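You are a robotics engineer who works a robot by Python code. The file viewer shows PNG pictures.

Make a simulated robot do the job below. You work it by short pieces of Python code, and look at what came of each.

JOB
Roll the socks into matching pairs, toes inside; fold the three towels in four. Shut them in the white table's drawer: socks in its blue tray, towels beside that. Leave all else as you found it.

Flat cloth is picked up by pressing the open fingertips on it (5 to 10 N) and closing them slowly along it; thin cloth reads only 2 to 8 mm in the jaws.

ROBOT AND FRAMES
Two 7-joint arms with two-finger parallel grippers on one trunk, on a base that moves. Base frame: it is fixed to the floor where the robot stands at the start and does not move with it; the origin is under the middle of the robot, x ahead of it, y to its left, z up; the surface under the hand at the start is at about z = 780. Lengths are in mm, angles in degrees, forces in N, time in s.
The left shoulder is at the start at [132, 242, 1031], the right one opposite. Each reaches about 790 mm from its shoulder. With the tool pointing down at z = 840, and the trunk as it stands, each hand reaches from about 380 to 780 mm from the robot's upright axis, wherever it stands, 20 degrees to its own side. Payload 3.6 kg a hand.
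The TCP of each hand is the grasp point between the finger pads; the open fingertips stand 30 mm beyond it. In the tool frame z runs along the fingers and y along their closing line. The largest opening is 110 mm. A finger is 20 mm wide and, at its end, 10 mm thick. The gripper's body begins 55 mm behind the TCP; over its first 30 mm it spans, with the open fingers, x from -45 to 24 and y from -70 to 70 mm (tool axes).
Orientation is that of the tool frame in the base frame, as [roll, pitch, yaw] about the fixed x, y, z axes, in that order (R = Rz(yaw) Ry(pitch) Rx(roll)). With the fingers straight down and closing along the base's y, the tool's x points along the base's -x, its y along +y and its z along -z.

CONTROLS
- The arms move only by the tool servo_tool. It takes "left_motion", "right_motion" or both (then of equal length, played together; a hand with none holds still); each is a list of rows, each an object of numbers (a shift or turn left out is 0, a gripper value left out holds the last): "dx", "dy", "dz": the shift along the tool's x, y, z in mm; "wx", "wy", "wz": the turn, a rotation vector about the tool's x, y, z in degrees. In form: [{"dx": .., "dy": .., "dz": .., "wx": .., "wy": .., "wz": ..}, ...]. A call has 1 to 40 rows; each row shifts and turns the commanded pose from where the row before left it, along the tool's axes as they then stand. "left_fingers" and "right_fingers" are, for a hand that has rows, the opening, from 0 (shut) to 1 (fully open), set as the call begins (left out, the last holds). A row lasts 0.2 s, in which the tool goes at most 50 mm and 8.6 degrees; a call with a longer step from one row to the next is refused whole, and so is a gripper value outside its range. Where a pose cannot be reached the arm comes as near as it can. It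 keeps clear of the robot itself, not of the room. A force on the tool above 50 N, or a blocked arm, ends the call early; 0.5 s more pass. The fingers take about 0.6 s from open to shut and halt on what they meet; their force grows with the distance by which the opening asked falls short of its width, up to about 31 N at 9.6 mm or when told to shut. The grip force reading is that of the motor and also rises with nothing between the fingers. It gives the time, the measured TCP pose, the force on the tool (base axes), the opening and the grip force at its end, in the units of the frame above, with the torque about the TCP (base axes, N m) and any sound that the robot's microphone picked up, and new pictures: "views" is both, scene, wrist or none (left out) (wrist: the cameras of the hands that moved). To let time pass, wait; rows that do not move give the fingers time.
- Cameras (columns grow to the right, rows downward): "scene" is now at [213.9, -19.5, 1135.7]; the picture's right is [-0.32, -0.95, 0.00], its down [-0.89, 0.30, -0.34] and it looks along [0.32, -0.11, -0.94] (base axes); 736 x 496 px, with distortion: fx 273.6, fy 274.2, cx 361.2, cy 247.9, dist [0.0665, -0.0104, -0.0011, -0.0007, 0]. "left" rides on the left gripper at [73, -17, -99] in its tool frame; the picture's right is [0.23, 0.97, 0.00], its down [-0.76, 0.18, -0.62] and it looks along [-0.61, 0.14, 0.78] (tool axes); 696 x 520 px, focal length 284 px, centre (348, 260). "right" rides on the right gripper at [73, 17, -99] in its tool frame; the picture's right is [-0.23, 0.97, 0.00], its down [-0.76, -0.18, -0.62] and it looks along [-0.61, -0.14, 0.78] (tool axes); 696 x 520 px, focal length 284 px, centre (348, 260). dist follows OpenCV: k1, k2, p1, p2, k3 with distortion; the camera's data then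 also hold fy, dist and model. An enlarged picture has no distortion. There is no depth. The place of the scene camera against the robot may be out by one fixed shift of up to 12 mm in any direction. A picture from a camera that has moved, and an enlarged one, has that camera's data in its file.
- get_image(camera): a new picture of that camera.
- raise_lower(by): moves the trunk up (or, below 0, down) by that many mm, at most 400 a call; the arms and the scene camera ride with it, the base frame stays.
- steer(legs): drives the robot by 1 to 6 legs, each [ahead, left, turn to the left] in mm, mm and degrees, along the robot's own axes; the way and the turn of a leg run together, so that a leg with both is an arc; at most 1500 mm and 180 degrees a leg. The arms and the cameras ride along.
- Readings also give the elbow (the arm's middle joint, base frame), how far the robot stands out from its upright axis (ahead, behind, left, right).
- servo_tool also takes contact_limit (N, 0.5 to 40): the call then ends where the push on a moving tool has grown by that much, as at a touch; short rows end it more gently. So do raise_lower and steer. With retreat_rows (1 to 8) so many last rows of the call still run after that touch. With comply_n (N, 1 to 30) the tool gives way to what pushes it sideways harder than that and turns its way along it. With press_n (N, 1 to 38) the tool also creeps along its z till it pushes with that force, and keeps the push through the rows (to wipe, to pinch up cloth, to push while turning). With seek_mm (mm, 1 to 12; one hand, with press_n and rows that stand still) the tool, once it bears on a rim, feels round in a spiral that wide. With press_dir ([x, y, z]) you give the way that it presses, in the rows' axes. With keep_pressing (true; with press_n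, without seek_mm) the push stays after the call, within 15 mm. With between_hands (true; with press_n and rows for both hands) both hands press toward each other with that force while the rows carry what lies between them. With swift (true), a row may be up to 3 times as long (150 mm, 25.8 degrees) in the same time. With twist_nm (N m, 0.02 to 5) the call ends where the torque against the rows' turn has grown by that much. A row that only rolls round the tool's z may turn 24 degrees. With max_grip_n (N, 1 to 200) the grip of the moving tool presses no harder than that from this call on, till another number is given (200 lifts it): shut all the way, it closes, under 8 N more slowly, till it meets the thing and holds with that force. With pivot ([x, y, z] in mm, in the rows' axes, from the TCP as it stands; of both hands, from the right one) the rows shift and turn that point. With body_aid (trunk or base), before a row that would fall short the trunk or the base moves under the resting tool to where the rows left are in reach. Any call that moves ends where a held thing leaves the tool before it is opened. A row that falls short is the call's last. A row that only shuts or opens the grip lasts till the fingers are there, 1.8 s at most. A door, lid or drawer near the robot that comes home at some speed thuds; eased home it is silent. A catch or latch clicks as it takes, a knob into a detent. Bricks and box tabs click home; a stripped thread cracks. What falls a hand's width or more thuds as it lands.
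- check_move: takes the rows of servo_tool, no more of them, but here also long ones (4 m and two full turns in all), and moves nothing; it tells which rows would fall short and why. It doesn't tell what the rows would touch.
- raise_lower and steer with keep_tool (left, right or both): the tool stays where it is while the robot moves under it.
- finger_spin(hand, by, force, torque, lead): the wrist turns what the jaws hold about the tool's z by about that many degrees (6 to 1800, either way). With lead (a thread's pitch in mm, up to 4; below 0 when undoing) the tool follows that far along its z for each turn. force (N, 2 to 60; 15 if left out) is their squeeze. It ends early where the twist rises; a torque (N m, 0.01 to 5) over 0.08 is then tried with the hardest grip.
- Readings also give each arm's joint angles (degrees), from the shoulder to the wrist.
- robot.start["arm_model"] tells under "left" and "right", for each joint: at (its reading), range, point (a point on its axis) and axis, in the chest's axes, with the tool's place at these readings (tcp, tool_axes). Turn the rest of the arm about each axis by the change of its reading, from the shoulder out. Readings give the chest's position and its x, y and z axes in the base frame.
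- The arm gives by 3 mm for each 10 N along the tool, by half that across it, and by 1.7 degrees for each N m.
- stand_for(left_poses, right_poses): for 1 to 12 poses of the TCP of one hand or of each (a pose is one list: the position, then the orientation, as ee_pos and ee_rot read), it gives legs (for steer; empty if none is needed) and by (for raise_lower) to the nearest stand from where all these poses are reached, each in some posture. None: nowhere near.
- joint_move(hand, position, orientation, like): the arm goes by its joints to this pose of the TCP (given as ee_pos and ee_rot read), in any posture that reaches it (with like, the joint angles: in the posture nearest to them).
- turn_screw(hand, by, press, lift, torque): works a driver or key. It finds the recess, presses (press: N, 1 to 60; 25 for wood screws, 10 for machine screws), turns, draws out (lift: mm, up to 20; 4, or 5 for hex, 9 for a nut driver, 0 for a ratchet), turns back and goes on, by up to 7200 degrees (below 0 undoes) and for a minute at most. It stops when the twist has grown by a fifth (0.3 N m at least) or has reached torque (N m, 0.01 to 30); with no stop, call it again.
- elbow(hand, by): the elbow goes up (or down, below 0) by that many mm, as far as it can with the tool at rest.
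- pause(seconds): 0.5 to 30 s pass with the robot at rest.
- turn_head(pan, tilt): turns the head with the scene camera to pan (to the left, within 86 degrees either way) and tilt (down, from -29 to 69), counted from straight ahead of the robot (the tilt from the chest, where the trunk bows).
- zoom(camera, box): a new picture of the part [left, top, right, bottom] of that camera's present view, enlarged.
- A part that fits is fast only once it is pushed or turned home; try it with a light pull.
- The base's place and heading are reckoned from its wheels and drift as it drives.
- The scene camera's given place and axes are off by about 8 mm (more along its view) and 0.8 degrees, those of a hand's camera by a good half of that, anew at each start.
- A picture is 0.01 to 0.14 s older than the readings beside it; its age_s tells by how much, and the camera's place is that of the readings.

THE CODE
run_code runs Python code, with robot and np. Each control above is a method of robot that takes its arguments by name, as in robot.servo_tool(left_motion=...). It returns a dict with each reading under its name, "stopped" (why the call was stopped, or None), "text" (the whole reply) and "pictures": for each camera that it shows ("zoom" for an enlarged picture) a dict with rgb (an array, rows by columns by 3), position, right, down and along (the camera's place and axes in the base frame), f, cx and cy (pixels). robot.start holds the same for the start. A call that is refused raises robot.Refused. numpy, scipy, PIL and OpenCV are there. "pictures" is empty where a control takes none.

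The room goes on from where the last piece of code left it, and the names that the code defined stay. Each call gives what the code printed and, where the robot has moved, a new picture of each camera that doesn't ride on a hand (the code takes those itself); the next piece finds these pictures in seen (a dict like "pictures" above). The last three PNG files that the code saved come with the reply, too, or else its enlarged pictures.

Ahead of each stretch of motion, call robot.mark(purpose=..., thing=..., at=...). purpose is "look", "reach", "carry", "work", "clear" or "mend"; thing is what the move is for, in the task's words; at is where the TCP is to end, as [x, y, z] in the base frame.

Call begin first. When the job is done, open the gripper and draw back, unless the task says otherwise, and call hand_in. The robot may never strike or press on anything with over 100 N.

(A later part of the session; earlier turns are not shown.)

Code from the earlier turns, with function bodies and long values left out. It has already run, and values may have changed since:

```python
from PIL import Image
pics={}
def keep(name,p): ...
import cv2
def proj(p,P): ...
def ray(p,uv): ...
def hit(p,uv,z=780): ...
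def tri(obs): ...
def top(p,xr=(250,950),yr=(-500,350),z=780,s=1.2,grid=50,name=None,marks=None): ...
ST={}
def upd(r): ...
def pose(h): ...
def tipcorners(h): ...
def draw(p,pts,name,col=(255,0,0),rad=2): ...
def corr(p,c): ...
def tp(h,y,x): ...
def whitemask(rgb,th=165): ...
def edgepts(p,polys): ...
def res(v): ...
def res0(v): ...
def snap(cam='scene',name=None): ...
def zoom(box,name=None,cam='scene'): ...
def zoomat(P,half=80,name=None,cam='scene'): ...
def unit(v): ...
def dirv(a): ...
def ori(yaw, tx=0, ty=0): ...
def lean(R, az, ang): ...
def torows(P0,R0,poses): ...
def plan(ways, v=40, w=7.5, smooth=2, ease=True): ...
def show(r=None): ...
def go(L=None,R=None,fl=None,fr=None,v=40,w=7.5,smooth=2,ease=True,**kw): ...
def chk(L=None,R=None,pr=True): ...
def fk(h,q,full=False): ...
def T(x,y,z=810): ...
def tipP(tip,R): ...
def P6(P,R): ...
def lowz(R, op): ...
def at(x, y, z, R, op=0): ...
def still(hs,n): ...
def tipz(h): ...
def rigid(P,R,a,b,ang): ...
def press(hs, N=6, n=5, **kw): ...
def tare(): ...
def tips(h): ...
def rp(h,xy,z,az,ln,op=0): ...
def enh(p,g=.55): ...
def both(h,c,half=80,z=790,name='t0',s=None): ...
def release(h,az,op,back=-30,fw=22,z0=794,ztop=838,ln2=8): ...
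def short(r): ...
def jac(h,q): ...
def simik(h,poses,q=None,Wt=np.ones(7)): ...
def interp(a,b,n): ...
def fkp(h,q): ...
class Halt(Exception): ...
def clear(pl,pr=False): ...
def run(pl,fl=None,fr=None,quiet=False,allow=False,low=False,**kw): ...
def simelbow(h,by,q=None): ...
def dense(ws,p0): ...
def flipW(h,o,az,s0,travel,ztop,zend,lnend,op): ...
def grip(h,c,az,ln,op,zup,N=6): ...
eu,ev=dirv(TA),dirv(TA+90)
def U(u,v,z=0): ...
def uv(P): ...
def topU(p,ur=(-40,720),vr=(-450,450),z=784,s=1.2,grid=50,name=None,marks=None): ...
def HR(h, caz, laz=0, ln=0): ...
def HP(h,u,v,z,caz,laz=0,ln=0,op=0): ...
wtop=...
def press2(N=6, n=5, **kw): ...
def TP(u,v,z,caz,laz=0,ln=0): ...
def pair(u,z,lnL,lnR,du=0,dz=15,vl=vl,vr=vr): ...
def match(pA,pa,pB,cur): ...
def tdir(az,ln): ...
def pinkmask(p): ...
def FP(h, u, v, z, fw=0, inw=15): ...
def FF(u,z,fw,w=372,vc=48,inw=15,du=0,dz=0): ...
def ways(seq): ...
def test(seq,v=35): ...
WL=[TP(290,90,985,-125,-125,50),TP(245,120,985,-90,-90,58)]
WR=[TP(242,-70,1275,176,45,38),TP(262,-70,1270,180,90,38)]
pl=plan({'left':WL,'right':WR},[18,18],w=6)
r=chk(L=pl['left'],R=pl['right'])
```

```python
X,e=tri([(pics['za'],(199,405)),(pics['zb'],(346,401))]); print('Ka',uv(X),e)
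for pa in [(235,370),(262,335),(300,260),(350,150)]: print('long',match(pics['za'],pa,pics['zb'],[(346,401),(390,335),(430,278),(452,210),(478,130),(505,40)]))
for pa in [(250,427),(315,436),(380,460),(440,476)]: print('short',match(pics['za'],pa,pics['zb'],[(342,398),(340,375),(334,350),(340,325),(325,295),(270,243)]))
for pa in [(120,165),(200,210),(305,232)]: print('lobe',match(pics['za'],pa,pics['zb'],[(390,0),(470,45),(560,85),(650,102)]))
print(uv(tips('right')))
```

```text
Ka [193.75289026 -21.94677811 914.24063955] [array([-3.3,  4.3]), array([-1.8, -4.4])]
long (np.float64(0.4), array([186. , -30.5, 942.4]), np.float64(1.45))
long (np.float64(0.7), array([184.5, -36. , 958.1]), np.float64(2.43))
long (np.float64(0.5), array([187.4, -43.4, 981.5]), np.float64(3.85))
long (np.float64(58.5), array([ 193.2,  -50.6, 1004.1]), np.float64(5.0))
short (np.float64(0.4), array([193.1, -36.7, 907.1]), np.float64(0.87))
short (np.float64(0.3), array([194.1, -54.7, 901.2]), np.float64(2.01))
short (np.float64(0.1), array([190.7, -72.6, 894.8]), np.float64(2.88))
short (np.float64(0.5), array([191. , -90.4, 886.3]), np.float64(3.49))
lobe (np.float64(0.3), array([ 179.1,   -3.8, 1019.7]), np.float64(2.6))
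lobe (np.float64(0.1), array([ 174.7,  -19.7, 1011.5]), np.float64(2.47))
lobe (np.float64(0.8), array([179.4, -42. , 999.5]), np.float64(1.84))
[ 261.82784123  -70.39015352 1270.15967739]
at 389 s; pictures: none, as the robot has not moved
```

```python
az,ln=-90,69
tg=np.array([191,-44,917.]); pre=tg-50*tdir(az,ln)
W=[TP(*(pre-45*tdir(az-10,ln-8)),az,az,ln-3),TP(*pre,az,az,ln)]
pl=plan({'left':W+[TP(*tg,az,az,ln)]},30); clear(pl,True); r=chk(L=pl['left'])
if 'every row' in r['text']:
    robot.mark(purpose='reach',thing='pink towel',at=[float(x) for x in TP(*tg,az,az,ln)[0]])
    go(L=W,fl=36,v=30)
    a=zoom([300,260,480,382],'za','scene'); b=zoom([220,60,490,262],'zb','left')
```

```text
sim left elbow min 1008 wrist min 996 err 0.0 q [105, 47, -93, 129, -77, 23, -32]
every row is in reach
  L [521.3 -80.7 945.4] err [ 0.5  0.2 -0.3] 0.4 F [-0.2, -0.7, -1.8] open 35.5 g 0.0 q [102, 57, -86, 130, -66, 32, -47] elb 1009.1
at 392 s; pictures: scene, za.png, zb.png
```

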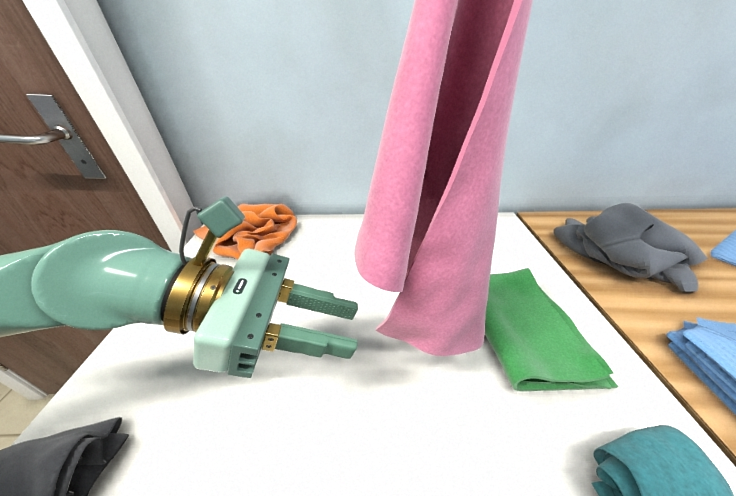

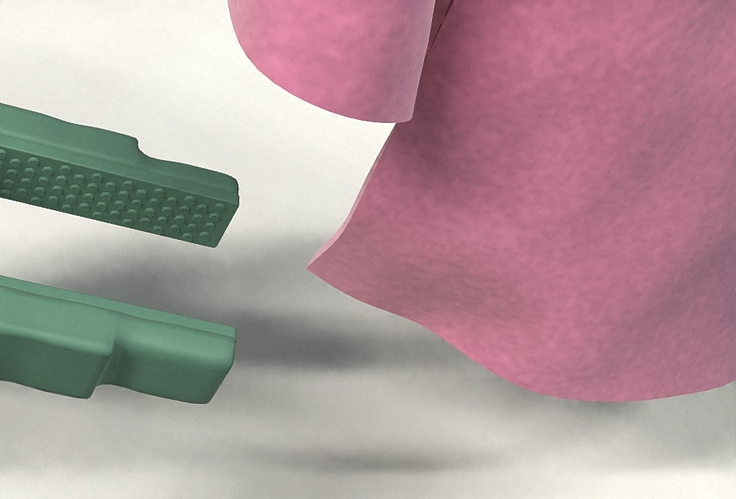

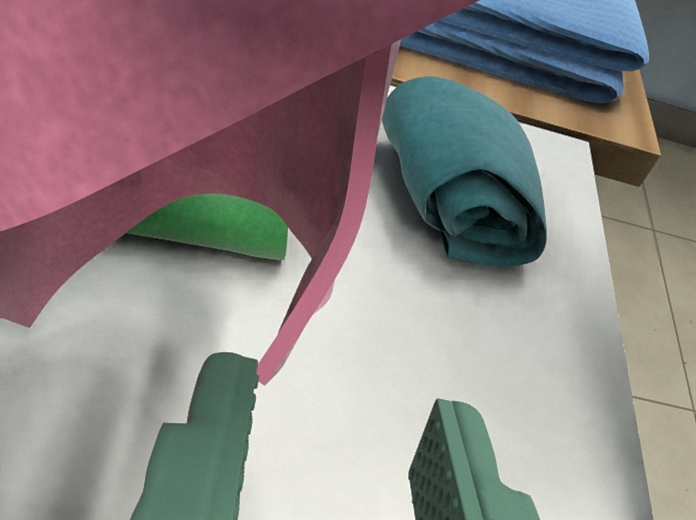

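```python
X,e=tri([(pics['za'],(308,265)),(pics['zb'],(260,380))]); P,R=pose('left'); t=R.inv().apply(X-P); print('Ka',uv(X),e,t)
dz=float(np.clip(t[2]-30+22,35,55)); dx=float(np.clip(t[0]+7,-8,10)); dy=float(np.clip(t[1]+4,-12,6))
go(L=[(P+R.apply([dx*.9,dy*.9,dz*.4]),R),(P+R.apply([dx,dy,dz]),R)],v=18)
a=zoom([300,260,480,382],'za','scene'); b=zoom([220,60,490,262],'zb','left')
```

```text
Ka [208.32503336 -18.22561683 918.08906672] [array([-5.6,  8. ]), array([ -5.4, -10.3])] [ -8.05917625 -17.19295484  55.57442815]
  L [ 525.6 -126.1  927.8] err [-0.2  0.1  0.3] 0.1 F [-0.1, -0.8, -2.0] open 35.5 g 0.0 q [103, 47, -90, 126, -73, 26, -38] elb 1006.9
at 394 s; pictures: scene, za.png, zb.png
```

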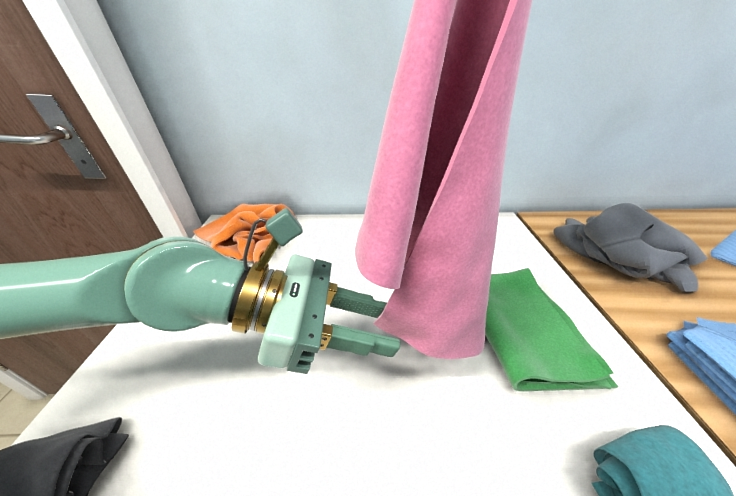

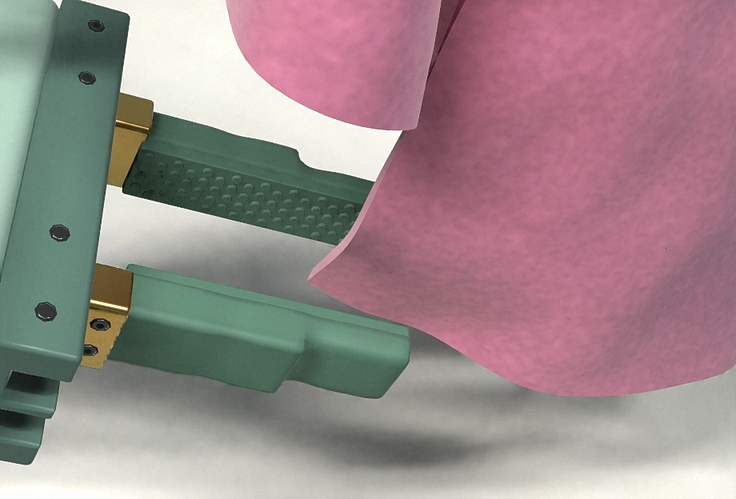

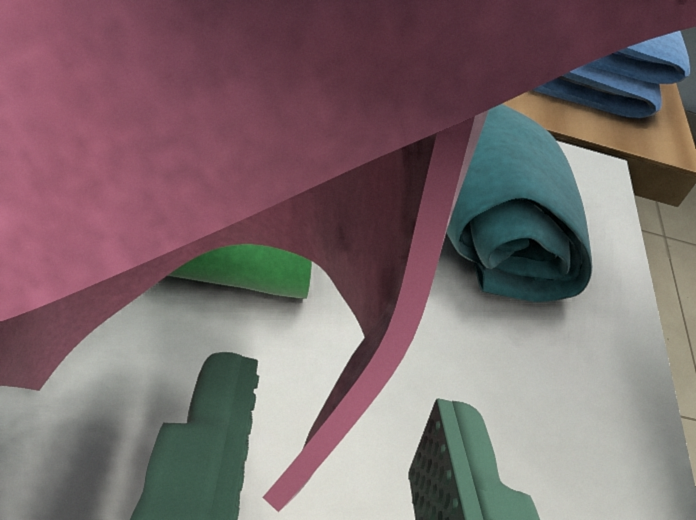

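```python
run(still(['left'],2),fl=0,max_grip_n=25)
assert ST['left_opening']>1.5
mid=(FP('left',222,120,990,4,45),TP(255,-108,1210,135,70,28))
seq=[mid,FF(235,1090,10,w=358)]
pl=test(seq,32)
robot.mark(purpose='work',thing='pink towel',at=[float(x) for x in seq[-1][0][0]])
go(**ways(seq),v=30)
upd(robot.pause(seconds=0.6))
b=snap('left','pk_l'); c=snap('right','pk_r')
```

```text
L [ 525.4 -125.9  927.1] err [-0.2  0.2 -0.7] 0.2 F [0.1, -0.5, -2.1] open 3.0 g 26.3 q [103, 47, -91, 126, -73, 26, -38] elb 1006.1
  sim left elbow min 1014 wrist min 1008 err 0.0 q [154, 57, -96, 104, -95, 119, -77]
  sim right elbow min 1146 wrist min 1299 err 0.0 q [132, 38, -67, 104, -111, 128, -61]
every row is in reach
  L [ 593.2  114.1 1119.5] err [ 0.9 -0.1  1. ] 0.4 F [-1.1, 0.2, -4.0] open 3.0 g 26.5 q [154, 56, -96, 104, -95, 119, -77] elb 1169.1
  R [ 531.9 -255.1 1117.7] err [ 0.  -0.7 -0.8] 0.5 F [0.7, 0.6, 1.1] open 2.9 g 30.7 q [131, 37, -65, 104, -114, 131, -62] elb 1142.0
at 400 s; pictures: scene, pk_l.png, pk_r.png
```

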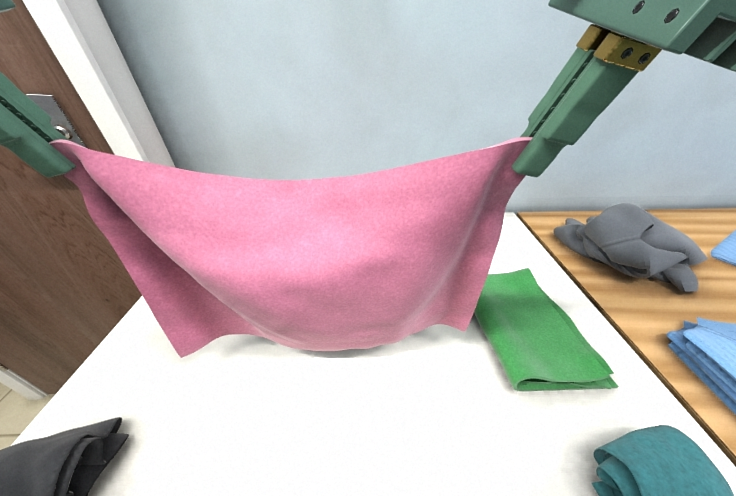

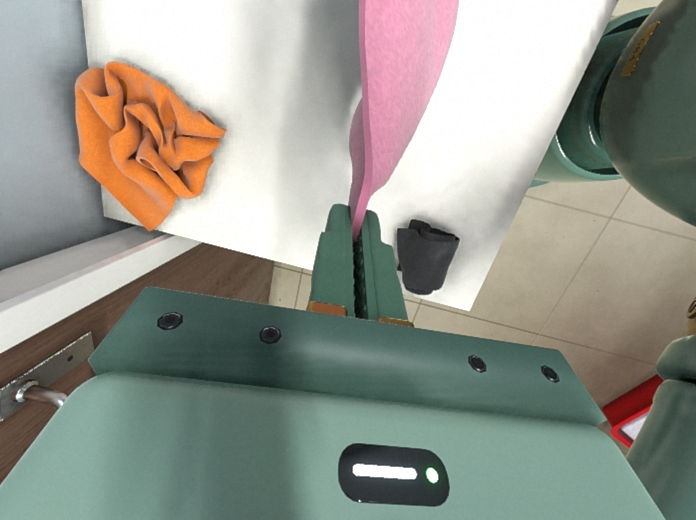

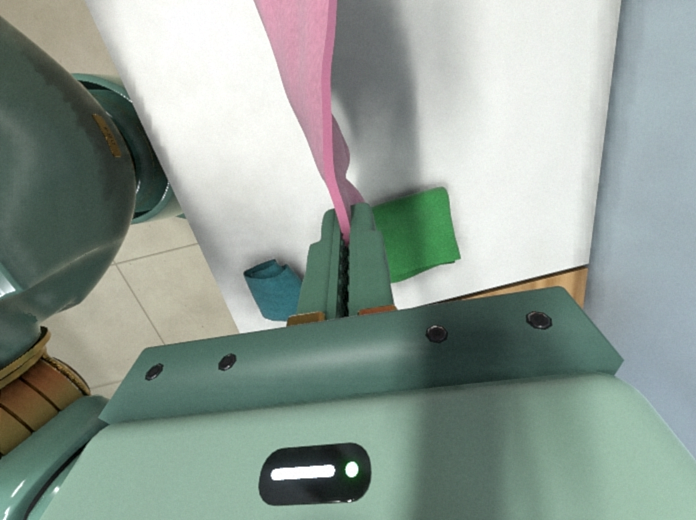

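```python
def hitU(p,px,u):
    d=ray(p,px)[0]; o=np.asarray(p['position']); t=(u-uv(o)[0])/(d@eu); return uv(o+d*t)
p=snap('scene','pk_s'); m=pinkmask(p); m[:120]=0; m[:,:66]=0; m[:,525:]=0
m=cv2.morphologyEx(m.astype(np.uint8),cv2.MORPH_OPEN,np.ones((3,3),np.uint8))
pts=np.array([hitU(p,(x,np.nonzero(m[:,x])[0].min()),234) for x in range(70,521,30)])
print(np.round(pts[:,1:]).tolist()); print('arc',np.linalg.norm(np.diff(pts,axis=0),axis=1).sum(),'chord',np.linalg.norm(pts[0]-pts[-1]))
for px in [(182,357),(468,330),(330,350)]: print([np.round(hitU(p,px,u)) for u in (225,245)])
a=zoom([30,110,150,191],'za','scene'); b=zoom([460,110,580,191],'zb','scene')
```

```text
[[207.0, 1110.0], [191.0, 1103.0], [172.0, 1098.0], [152.0, 1094.0], [131.0, 1090.0], [109.0, 1086.0], [86.0, 1083.0], [61.0, 1082.0], [36.0, 1082.0], [11.0, 1084.0], [-13.0, 1088.0], [-38.0, 1092.0], [-61.0, 1098.0], [-83.0, 1102.0], [-105.0, 1106.0], [-124.0, 1112.0]]
arc 337.9844950107685 chord 331.6037936551346
[array([225., 236., 833.]), array([245., 260., 800.])]
[array([ 225., -135.,  888.]), array([ 245., -147.,  860.])]
[array([225.,  38., 844.]), array([245.,  43., 811.])]
at 403 s; pictures: pk_s.png, za.png, zb.png
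```

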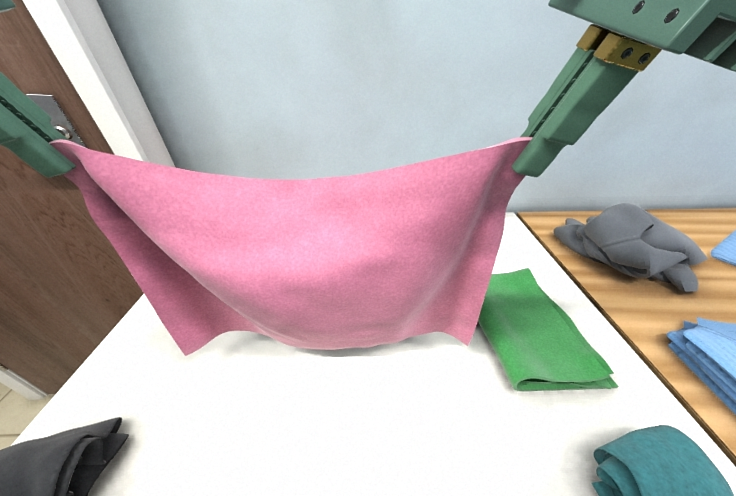

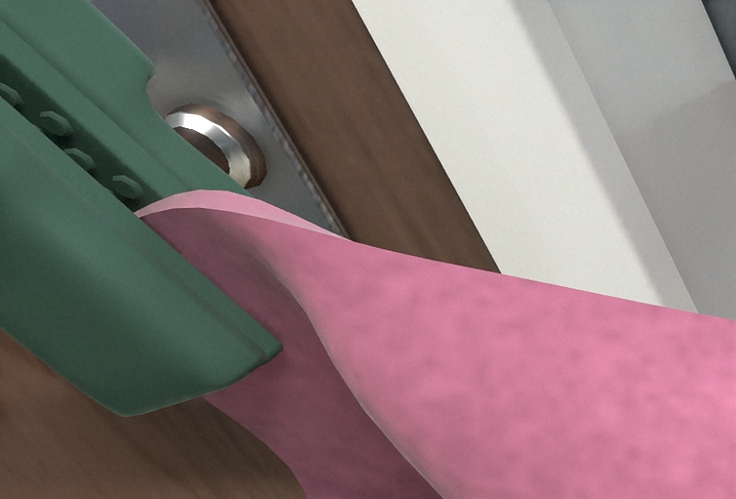

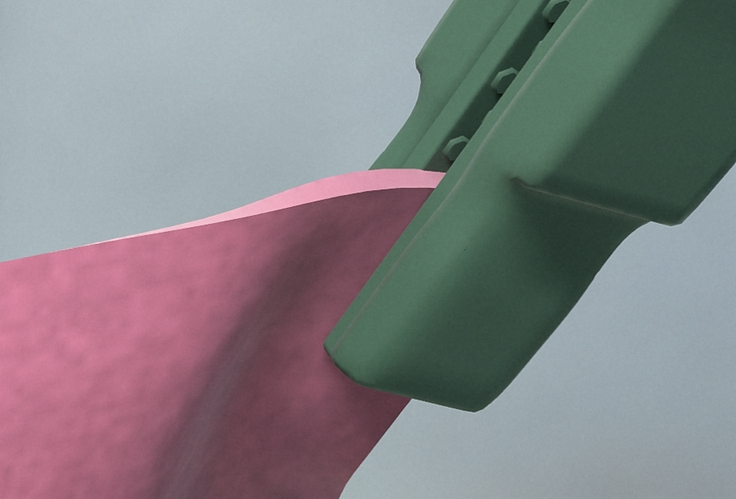

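```python
kw=dict(w=371,inw=8)
seq=[FF(196,1050,8,**kw),FF(222,1022,4,**kw),FF(290,968,-4,**kw),FF(352,920,-8,**kw)]
pl=test(seq,24)
robot.mark(purpose='work',thing='pink towel',at=[float(x) for x in seq[-1][0][0]])
go(**ways(seq),v=[14,16,24,24])
b=snap('left','pk_l'); c=snap('right','pk_r')
```

```text
sim left elbow min 1124 wrist min 1136 err 0.0 q [132, 39, -109, 76, -97, 113, -91]
  sim right elbow min 1076 wrist min 1136 err 0.0 q [117, 26, -84, 75, -117, 125, -82]
every row is in reach
  L [717.9  97.3 949.1] err [ 0.6  0.6 -0.3] 0.4 F [-1.0, 0.8, -4.1] open 3.0 g 26.0 q [129, 40, -105, 77, -102, 116, -92] elb 1114.9
  R [ 657.  -277.9  949.1] err [ 1.1 -0.2 -0.3] 0.2 F [0.1, 1.2, 0.9] open 2.9 g 30.2 q [118, 26, -85, 74, -116, 124, -81] elb 1078.9
at 406 s; pictures: scene, pk_l.png, pk_r.png
```

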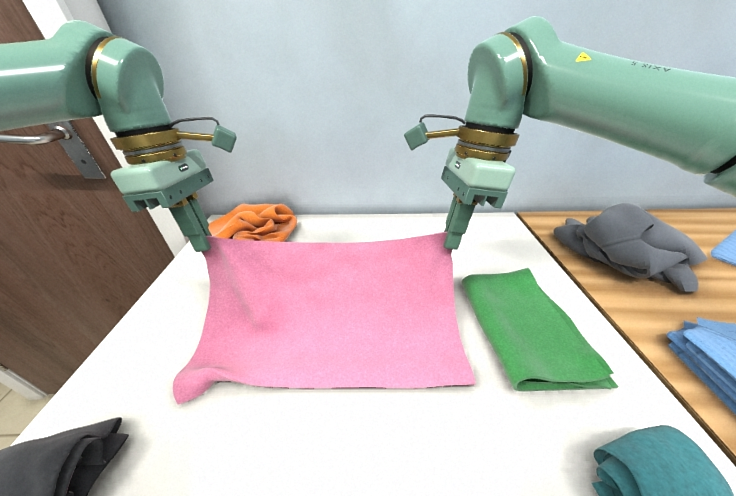

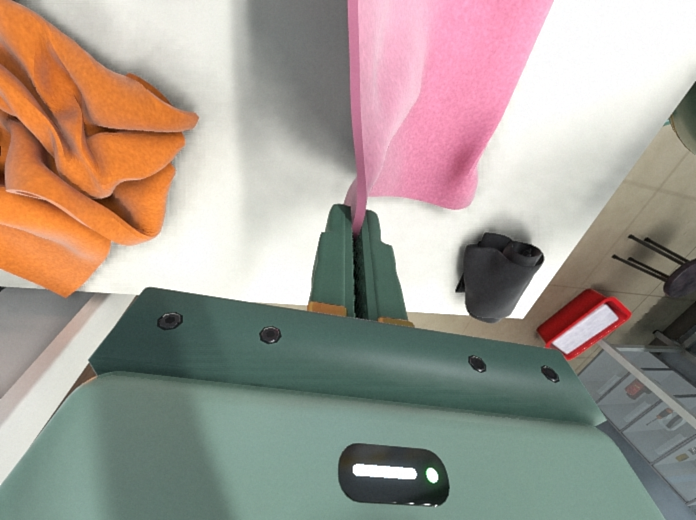

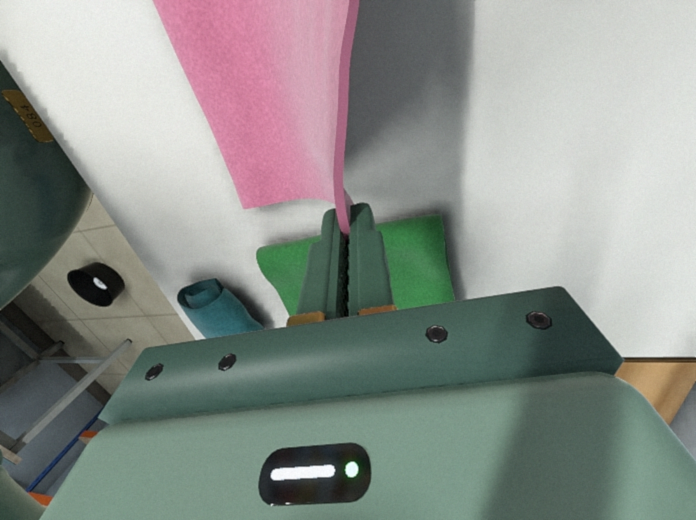

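```python
a=zoom([150,340,270,421],'za','scene'); b=zoom([370,120,520,232],'zb','left')
p=snap('scene','pk_s')
for px in [(178,403),(260,387),(350,388),(475,385)]: print(np.round(uv(hit(p,px,784))))
```

```text
[189. 241. 784.]
[207. 139. 784.]
[204.  13. 784.]
[ 210. -162.  784.]
at 406 s; pictures: za.png, zb.png, pk_s.png
```

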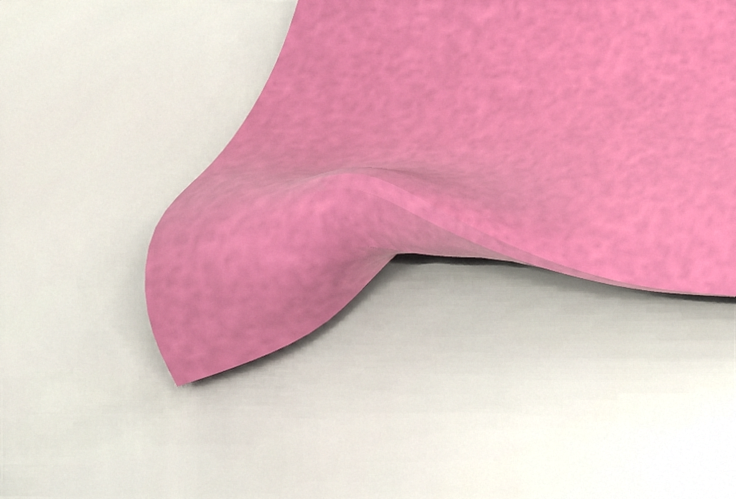

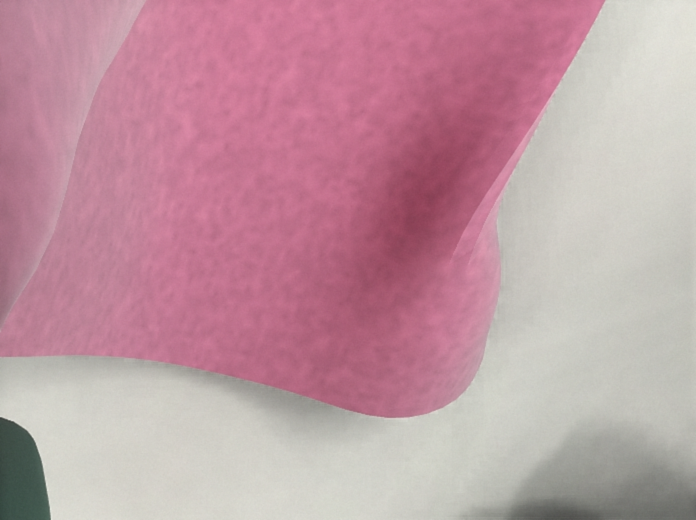

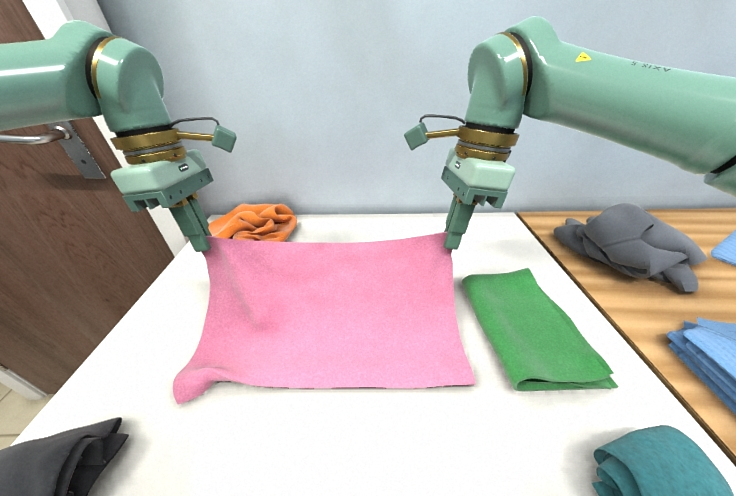

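```python
side=[(0,356),(100,356),(200,372),(300,398),(400,417),(460,402),(487,350),(498,280)]
for pa in [(297,10),(265,95),(220,160),(170,210),(147,265),(155,330),(178,385)]: print('side',pa,match(pics['za'],pa,pics['zb'],side))
near=[(455,255),(480,205),(510,160),(550,95),(604,0)]
for pa in [(345,170),(400,190),(470,235),(560,270),(680,293)]: print('near',pa,match(pics['za'],pa,pics['zb'],near))
```

```text
side (297, 10) (np.float64(0.2), array([285.1, 261.3, 778.9]), np.float64(0.59))
side (265, 95) (np.float64(0.4), array([262.4, 260.4, 775.5]), np.float64(1.46))
side (220, 160) (np.float64(0.4), array([241.2, 259.1, 781.8]), np.float64(2.4))
side (170, 210) (np.float64(0.2), array([222.4, 256.9, 793.4]), np.float64(3.37))
side (147, 265) (np.float64(0.6), array([211.7, 258.4, 789. ]), np.float64(3.66))
side (155, 330) (np.float64(0.1), array([194. , 244.4, 795.9]), np.float64(5.48))
side (178, 385) (np.float64(0.4), array([186.6, 239.5, 786.4]), np.float64(6.03))
near (345, 170) (np.float64(0.2), array([222. , 209.2, 811.9]), np.float64(0.78))
near (400, 190) (np.float64(0.4), array([218.2, 195.7, 810.2]), np.float64(2.17))
near (470, 235) (np.float64(0.4), array([211. , 179.1, 804. ]), np.float64(3.36))
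near (560, 270) (np.float64(48.4), array([206. , 163.8, 796.1]), np.float64(4.0))
near (680, 293) (np.float64(194.3), array([203.4, 151.8, 785.1]), np.float64(4.0))
at 406 s; pictures: none, as the robot has not moved
```

```python
seq=[FF(378,928,-12,**kw),FF(400,925,-14,**kw)]
robot.mark(purpose='work',thing='pink towel',at=[float(x) for x in seq[-1][0][0]])
go(**ways(seq),v=18)
a=zoom([150,320,270,401],'za','scene'); b=snap('left','pk_l')
p=snap('scene','pk_s')
```

```text
L [767.3  88.2 954.3] err [-0.4 -0.2  0.5] 0.3 F [-0.9, 1.1, -3.6] open 3.0 g 26.4 q [128, 24, -112, 46, -101, 128, -114] elb 1116.0
  R [ 705.8 -286.1  953.8] err [-0.5 -0.1 -0. ] 0.1 F [0.3, 0.8, 0.7] open 2.9 g 31.0 q [121, 12, -96, 43, -114, 132, -104] elb 1094.9
at 408 s; pictures: scene, za.png, pk_l.png, pk_s.png
```

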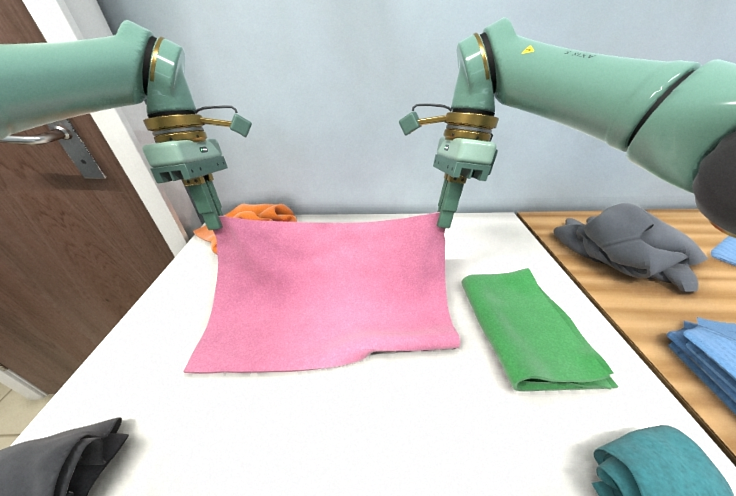

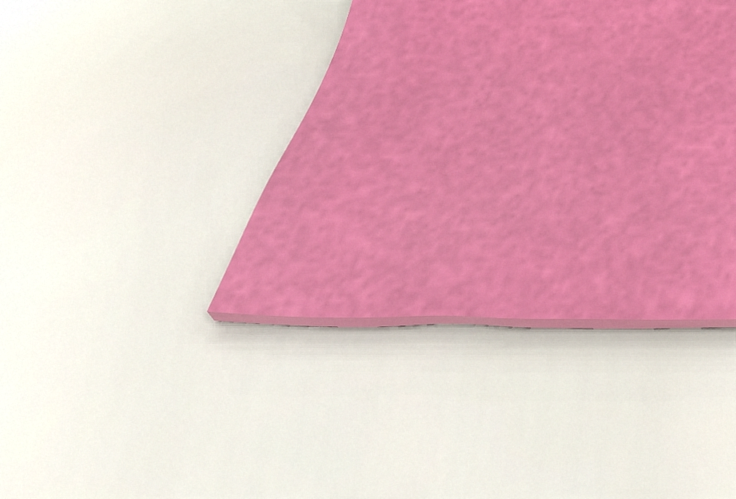

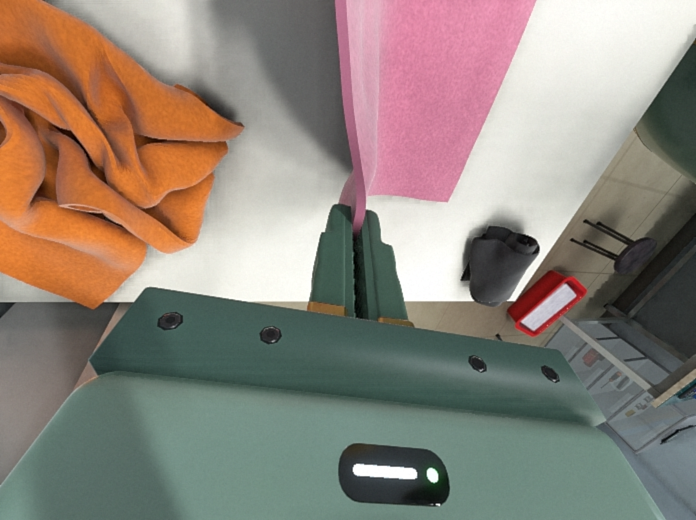

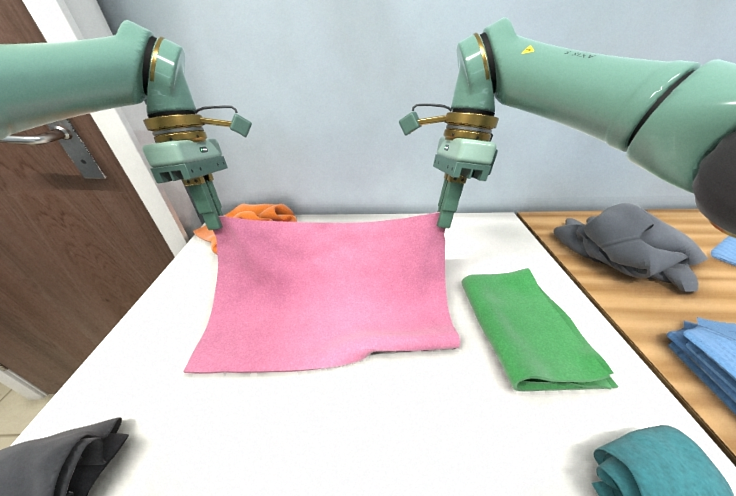

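```python
print([np.round(uv(hit(p,px,784))) for px in [(185,372),(300,370),(400,351),(459,347)]])
seq=[FF(335,1000,-4,**kw),FF(255,1070,6,**kw),FF(185,1092,10,**kw)]
robot.mark(purpose='mend',thing='pink towel',at=[float(x) for x in seq[-1][0][0]])
go(**ways(seq),v=[28,24,14])
upd(robot.pause(seconds=1.0))
b=snap('left','pk_l'); c=snap('right','pk_r'); p=snap('scene','pk_s')
```

```text
[array([231., 254., 784.]), array([230.,  88., 784.]), array([260., -63., 784.]), array([ 267., -157.,  784.])]
  L [ 544.   124.5 1121.9] err [ 0.7 -0.7  0.6] 0.6 F [-0.8, 0.4, -3.9] open 3.0 g 25.8 q [155, 58, -90, 112, -101, 130, -76] elb 1169.0
  R [ 481.9 -249.1 1121. ] err [-0.   0.1 -0.3] 0.6 F [0.8, 0.8, 1.0] open 2.9 g 30.6 q [136, 37, -66, 111, -112, 137, -58] elb 1163.0
at 414 s; pictures: scene, pk_l.png, pk_r.png, pk_s.png
```

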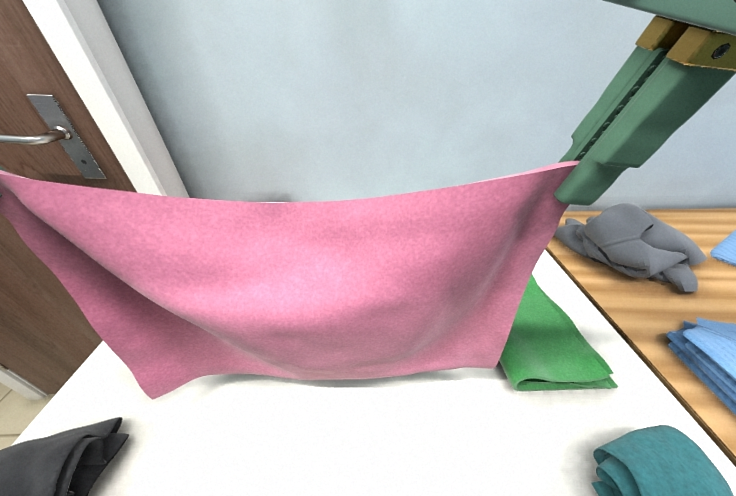

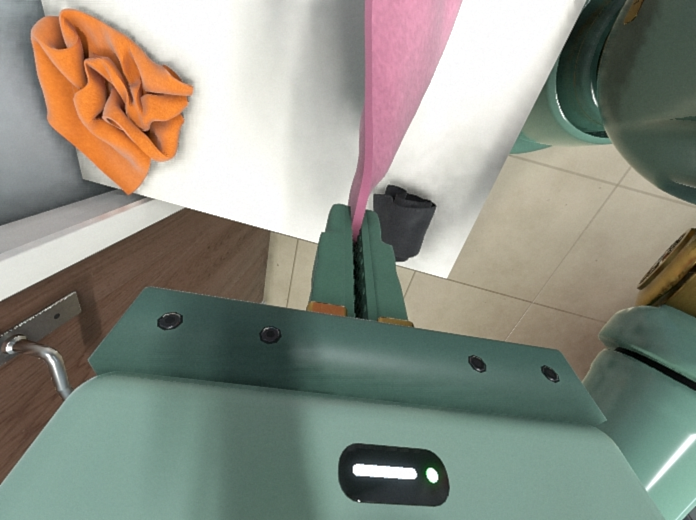

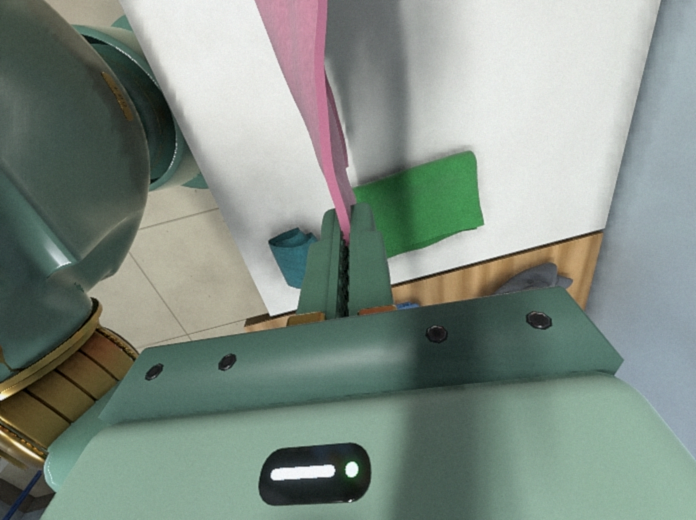

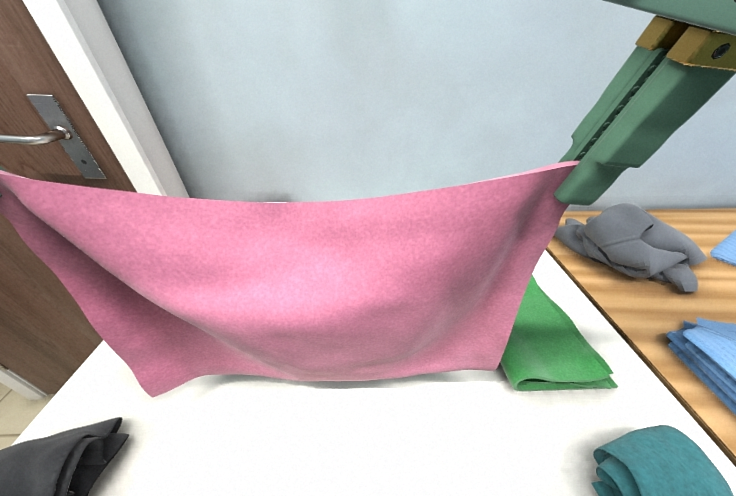

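```python
m=pinkmask(p); m[:150]=0; m[:,585:]=0
m=cv2.morphologyEx(m.astype(np.uint8),cv2.MORPH_OPEN,np.ones((3,3),np.uint8))
pts=np.array([hitU(p,(x,np.nonzero(m[:,x])[0].min()),184) for x in range(3,572,28)])
print(np.round(pts[:,1:]).tolist()); print('arc',np.linalg.norm(np.diff(pts,axis=0),axis=1).sum(),'chord',np.linalg.norm(pts[0]-pts[-1]))
for px in [(152,396),(220,376),(330,381),(430,372),(499,370)]: print([np.round(hitU(p,px,u)) for u in (175,190,205)])
a=zoom([200,340,420,420],'za','scene'); c=zoom([300,60,420,230],'zc','right')
```

```text
[[206.0, 1108.0], [194.0, 1104.0], [180.0, 1101.0], [165.0, 1100.0], [150.0, 1097.0], [134.0, 1095.0], [118.0, 1093.0], [100.0, 1092.0], [83.0, 1090.0], [65.0, 1089.0], [46.0, 1088.0], [27.0, 1089.0], [8.0, 1090.0], [-10.0, 1091.0], [-29.0, 1094.0], [-47.0, 1096.0], [-65.0, 1099.0], [-82.0, 1102.0], [-98.0, 1105.0], [-113.0, 1108.0], [-127.0, 1113.0]]
arc 337.857567993493 chord 333.83577253917474
[array([175., 243., 837.]), array([190., 267., 804.]), array([205., 291., 771.])]
[array([175., 152., 878.]), array([190., 167., 849.]), array([205., 183., 820.])]
[array([175.,  32., 863.]), array([190.,  36., 832.]), array([205.,  40., 802.])]
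[array([175., -80., 883.]), array([190., -87., 854.]), array([205., -93., 826.])]
[array([ 175., -152.,  889.]), array([ 190., -166.,  862.]), array([ 205., -179.,  834.])]
at 415 s; pictures: za.png, zc.png
```

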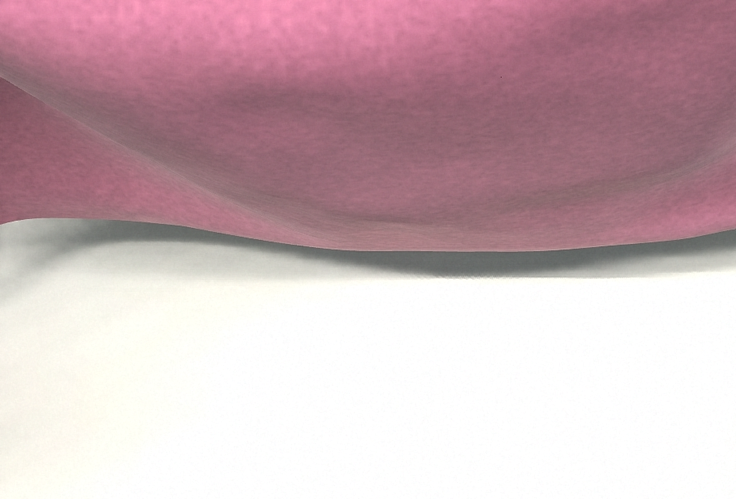

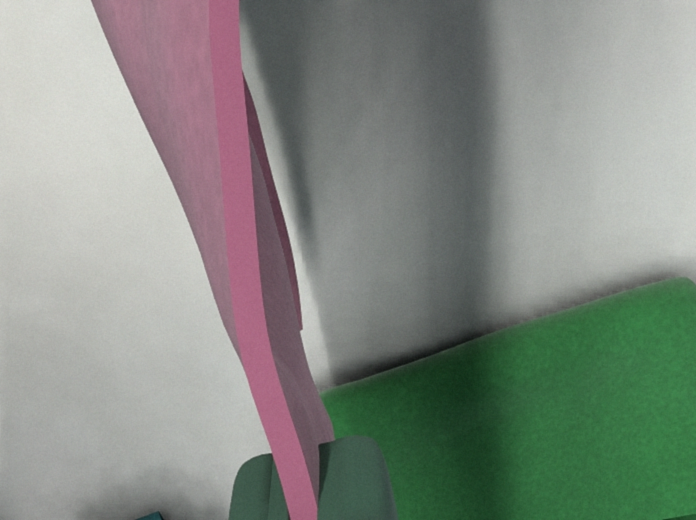

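```python
kw=dict(w=378,inw=8)
seq=[FF(168,1086,2,**kw)]
robot.mark(purpose='work',thing='pink towel',at=[float(x) for x in FF(372,925,-10,**kw)[0][0]])
go(**ways(seq),v=10)
p=snap('scene','s0')
seq=[FF(218,1058,0,**kw),FF(272,1022,-3,**kw),FF(326,976,-7,**kw),FF(372,925,-10,**kw)]
go(**ways(seq),v=[24,26,26,24])
b=snap('left','pk_l'); c=snap('right','pk_r'); p=snap('scene')
```

```text
L [ 531.6  131.  1116.2] err [0.4 0.3 0.5] 0.4 F [-1.2, 0.9, -4.0] open 3.0 g 26.4 q [155, 58, -92, 111, -99, 136, -79] elb 1167.9
  R [ 468.9 -251.  1114.7] err [ 0.2 -0.5 -1. ] 0.1 F [0.7, 1.0, 0.8] open 2.9 g 30.0 q [135, 37, -66, 110, -108, 140, -58] elb 1157.9
  L [739.2  97.8 954.1] err [ 0.6  1.1 -0.2] 0.1 F [-1.1, 1.2, -3.7] open 3.0 g 25.9 q [128, 35, -105, 66, -104, 122, -100] elb 1113.9
  R [ 676.8 -283.6  953.7] err [ 0.7  0.9 -0.6] 0.3 F [0.3, 1.0, 0.9] open 2.9 g 30.1 q [120, 22, -89, 64, -115, 126, -89] elb 1090.0
at 421 s; pictures: scene, s0.png, pk_l.png, pk_r.png
```

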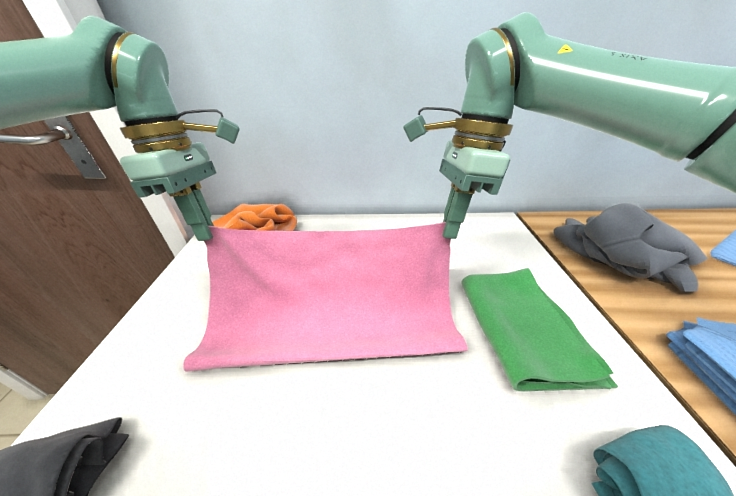

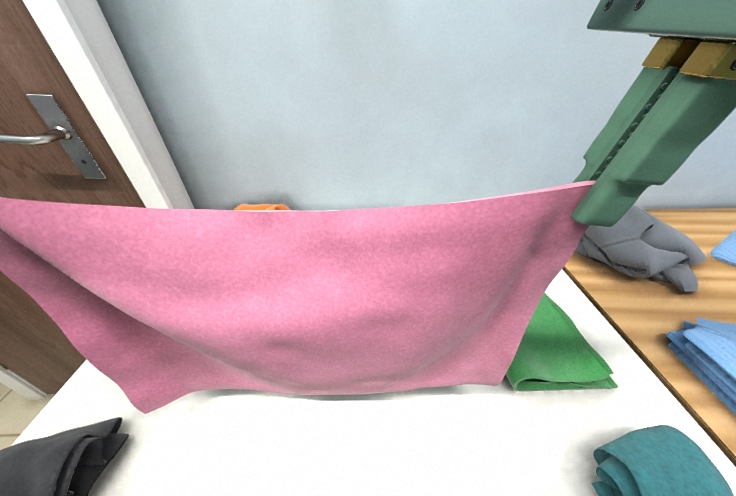

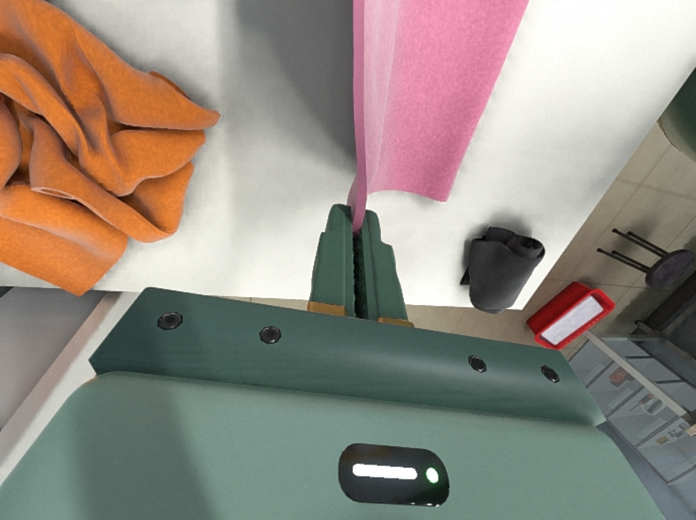

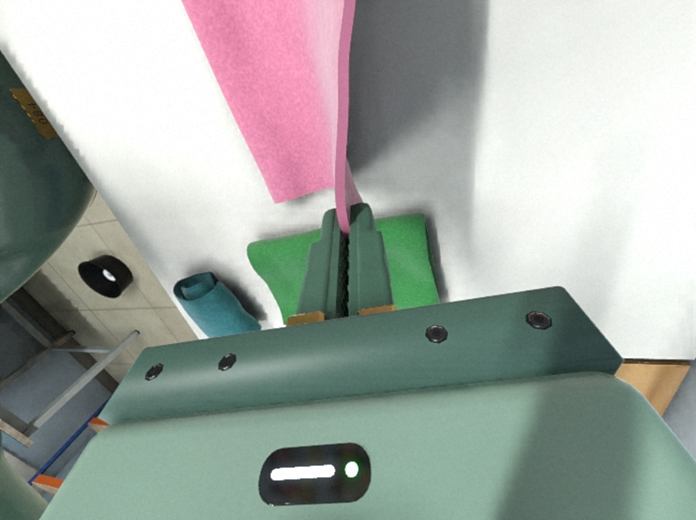

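```python
print([np.round(uv(hit(p,px,784))) for px in [(185,370),(300,365),(467,351)]])
seq=[FF(322,972,-5,**kw),FF(255,1004,0,**kw),FF(205,975,5,**kw),FF(158,925,8,**kw)]
pl=test(seq,24)
robot.mark(purpose='work',thing='pink towel',at=[float(x) for x in seq[-1][0][0]])
go(**ways(seq),v=[28,24,22,22])
b=snap('left','pk_l'); c=snap('right','pk_r'); p=snap('scene')
```

```text
[array([234., 256., 784.]), array([238.,  89., 784.]), array([ 261., -167.,  784.])]
  sim left elbow min 1083 wrist min 1141 err 0.0 q [134, 72, -91, 139, -106, 108, -57]
  sim right elbow min 1062 wrist min 1141 err 0.0 q [113, 44, -69, 137, -118, 119, -37]
every row is in reach
  L [517.4 131.9 954. ] err [-0.8 -0.9 -0.4] 0.2 F [-1.1, 0.4, -3.5] open 3.0 g 26.0 q [133, 72, -90, 139, -106, 108, -57] elb 1081.9
  R [ 455.  -249.3  954.7] err [-0.7 -0.9  0.3] 0.5 F [0.6, 0.7, 1.2] open 2.9 g 30.3 q [111, 44, -66, 137, -120, 122, -38] elb 1053.2
at 425 s; pictures: scene, pk_l.png, pk_r.png
```

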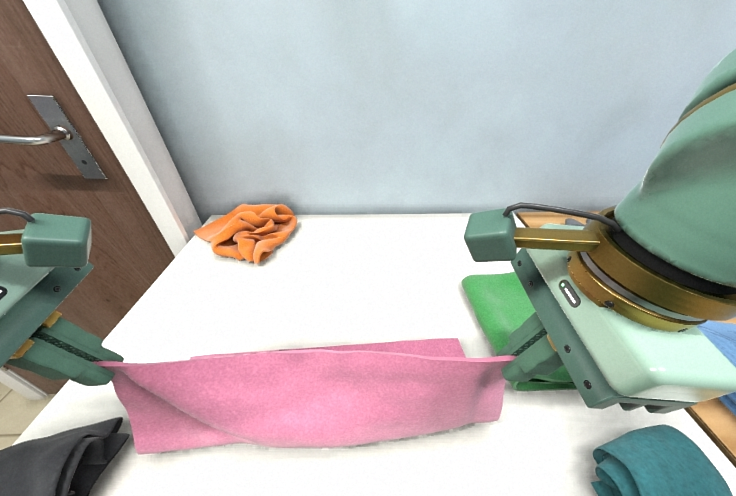

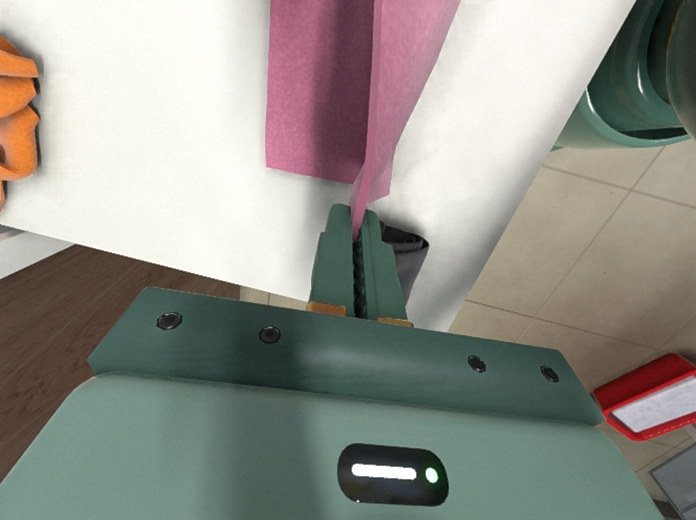

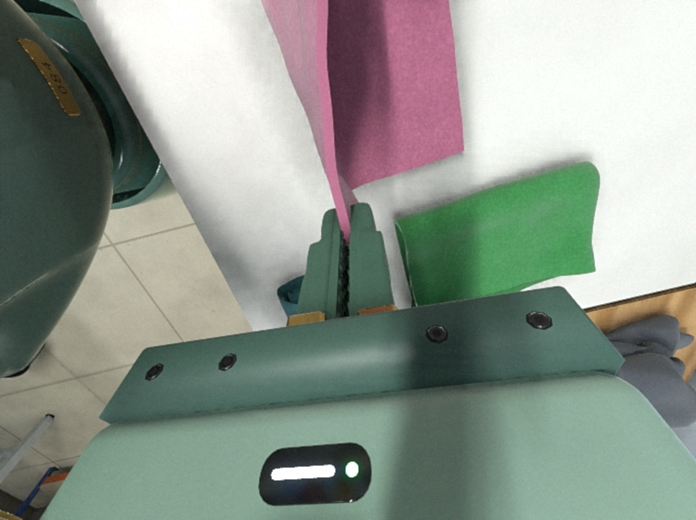

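```python
print('head',[np.round(uv(hit(p,px,786))) for px in [(191,356),(458,338),(138,453),(499,418)]])
print('L',[np.round(uv(hit(b,px,786))) for px in [(266,167),(350,183),(268,20)]])
print('R',[np.round(uv(hit(c,px,786))) for px in [(464,152),(358,187),(452,20)]])
print(tri([(p,(191,356)),(b,(266,167))]), uv(tri([(p,(191,356)),(b,(266,167))])[0]), uv(tri([(p,(458,338)),(c,(464,152))])[0]))
print(uv(tips('left')),uv(tips('right')))
```

```text
head [array([254., 258., 786.]), array([ 282., -159.,  786.]), array([135., 257., 786.]), array([ 168., -178.,  786.])]
L [array([251., 260., 786.]), array([167., 254., 786.]), array([260., 147., 786.])]
R [array([ 283., -155.,  786.]), array([ 175., -161.,  786.]), array([277., -51., 786.])]
(array([618.8304114 , 134.65360535, 785.36603612]), [array([-1.3,  1.2]), array([-1.7, -1.6])]) [252.82865355 259.2390934  785.36603612] [ 278.85357241 -154.94071746  792.5288578 ]
[157.38785517 235.95686103 924.5885183 ] [ 157.27943359 -141.80736811  925.28888384]
at 425 s; pictures: none, as the robot has not moved
```

```python
kw=dict(w=378,inw=8,vc=51)
seq=[FF(200,898,-2,du=-12,**kw),FF(234,855,-14,du=-23,**kw),FF(246,810,-24,du=-27,**kw)]
pl=test(seq,20)
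robot.mark(purpose='work',thing='pink towel',at=[float(x) for x in seq[-1][0][0]])
go(**ways(seq),v=[20,20,14])
Image.fromarray(np.hstack([wtop('left',(235,250),60,788),wtop('right',(262,-148),60,788)])).save('t0.png')
b=snap('left','pk_l'); c=snap('right','pk_r')
```

```text
sim left elbow min 1053 wrist min 1009 err 0.0 q [116, 51, -105, 98, -100, 112, -80]
  sim right elbow min 1000 wrist min 1009 err 0.0 q [101, 32, -84, 89, -113, 122, -71]
every row is in reach
  L [609.1 121.2 836.9] err [ 0.8  0.1 -0.2] 0.3 F [-0.6, 1.5, -3.6] open 3.0 g 26.0 q [117, 51, -106, 99, -100, 112, -80] elb 1055.1
  R [ 573.1 -263.7  837.3] err [0.7 0.8 0.2] 0.4 F [0.4, 1.0, 0.9] open 2.9 g 30.8 q [102, 32, -84, 89, -113, 121, -71] elb 1002.1
at 427 s; pictures: scene, t0.png, pk_l.png, pk_r.png
```

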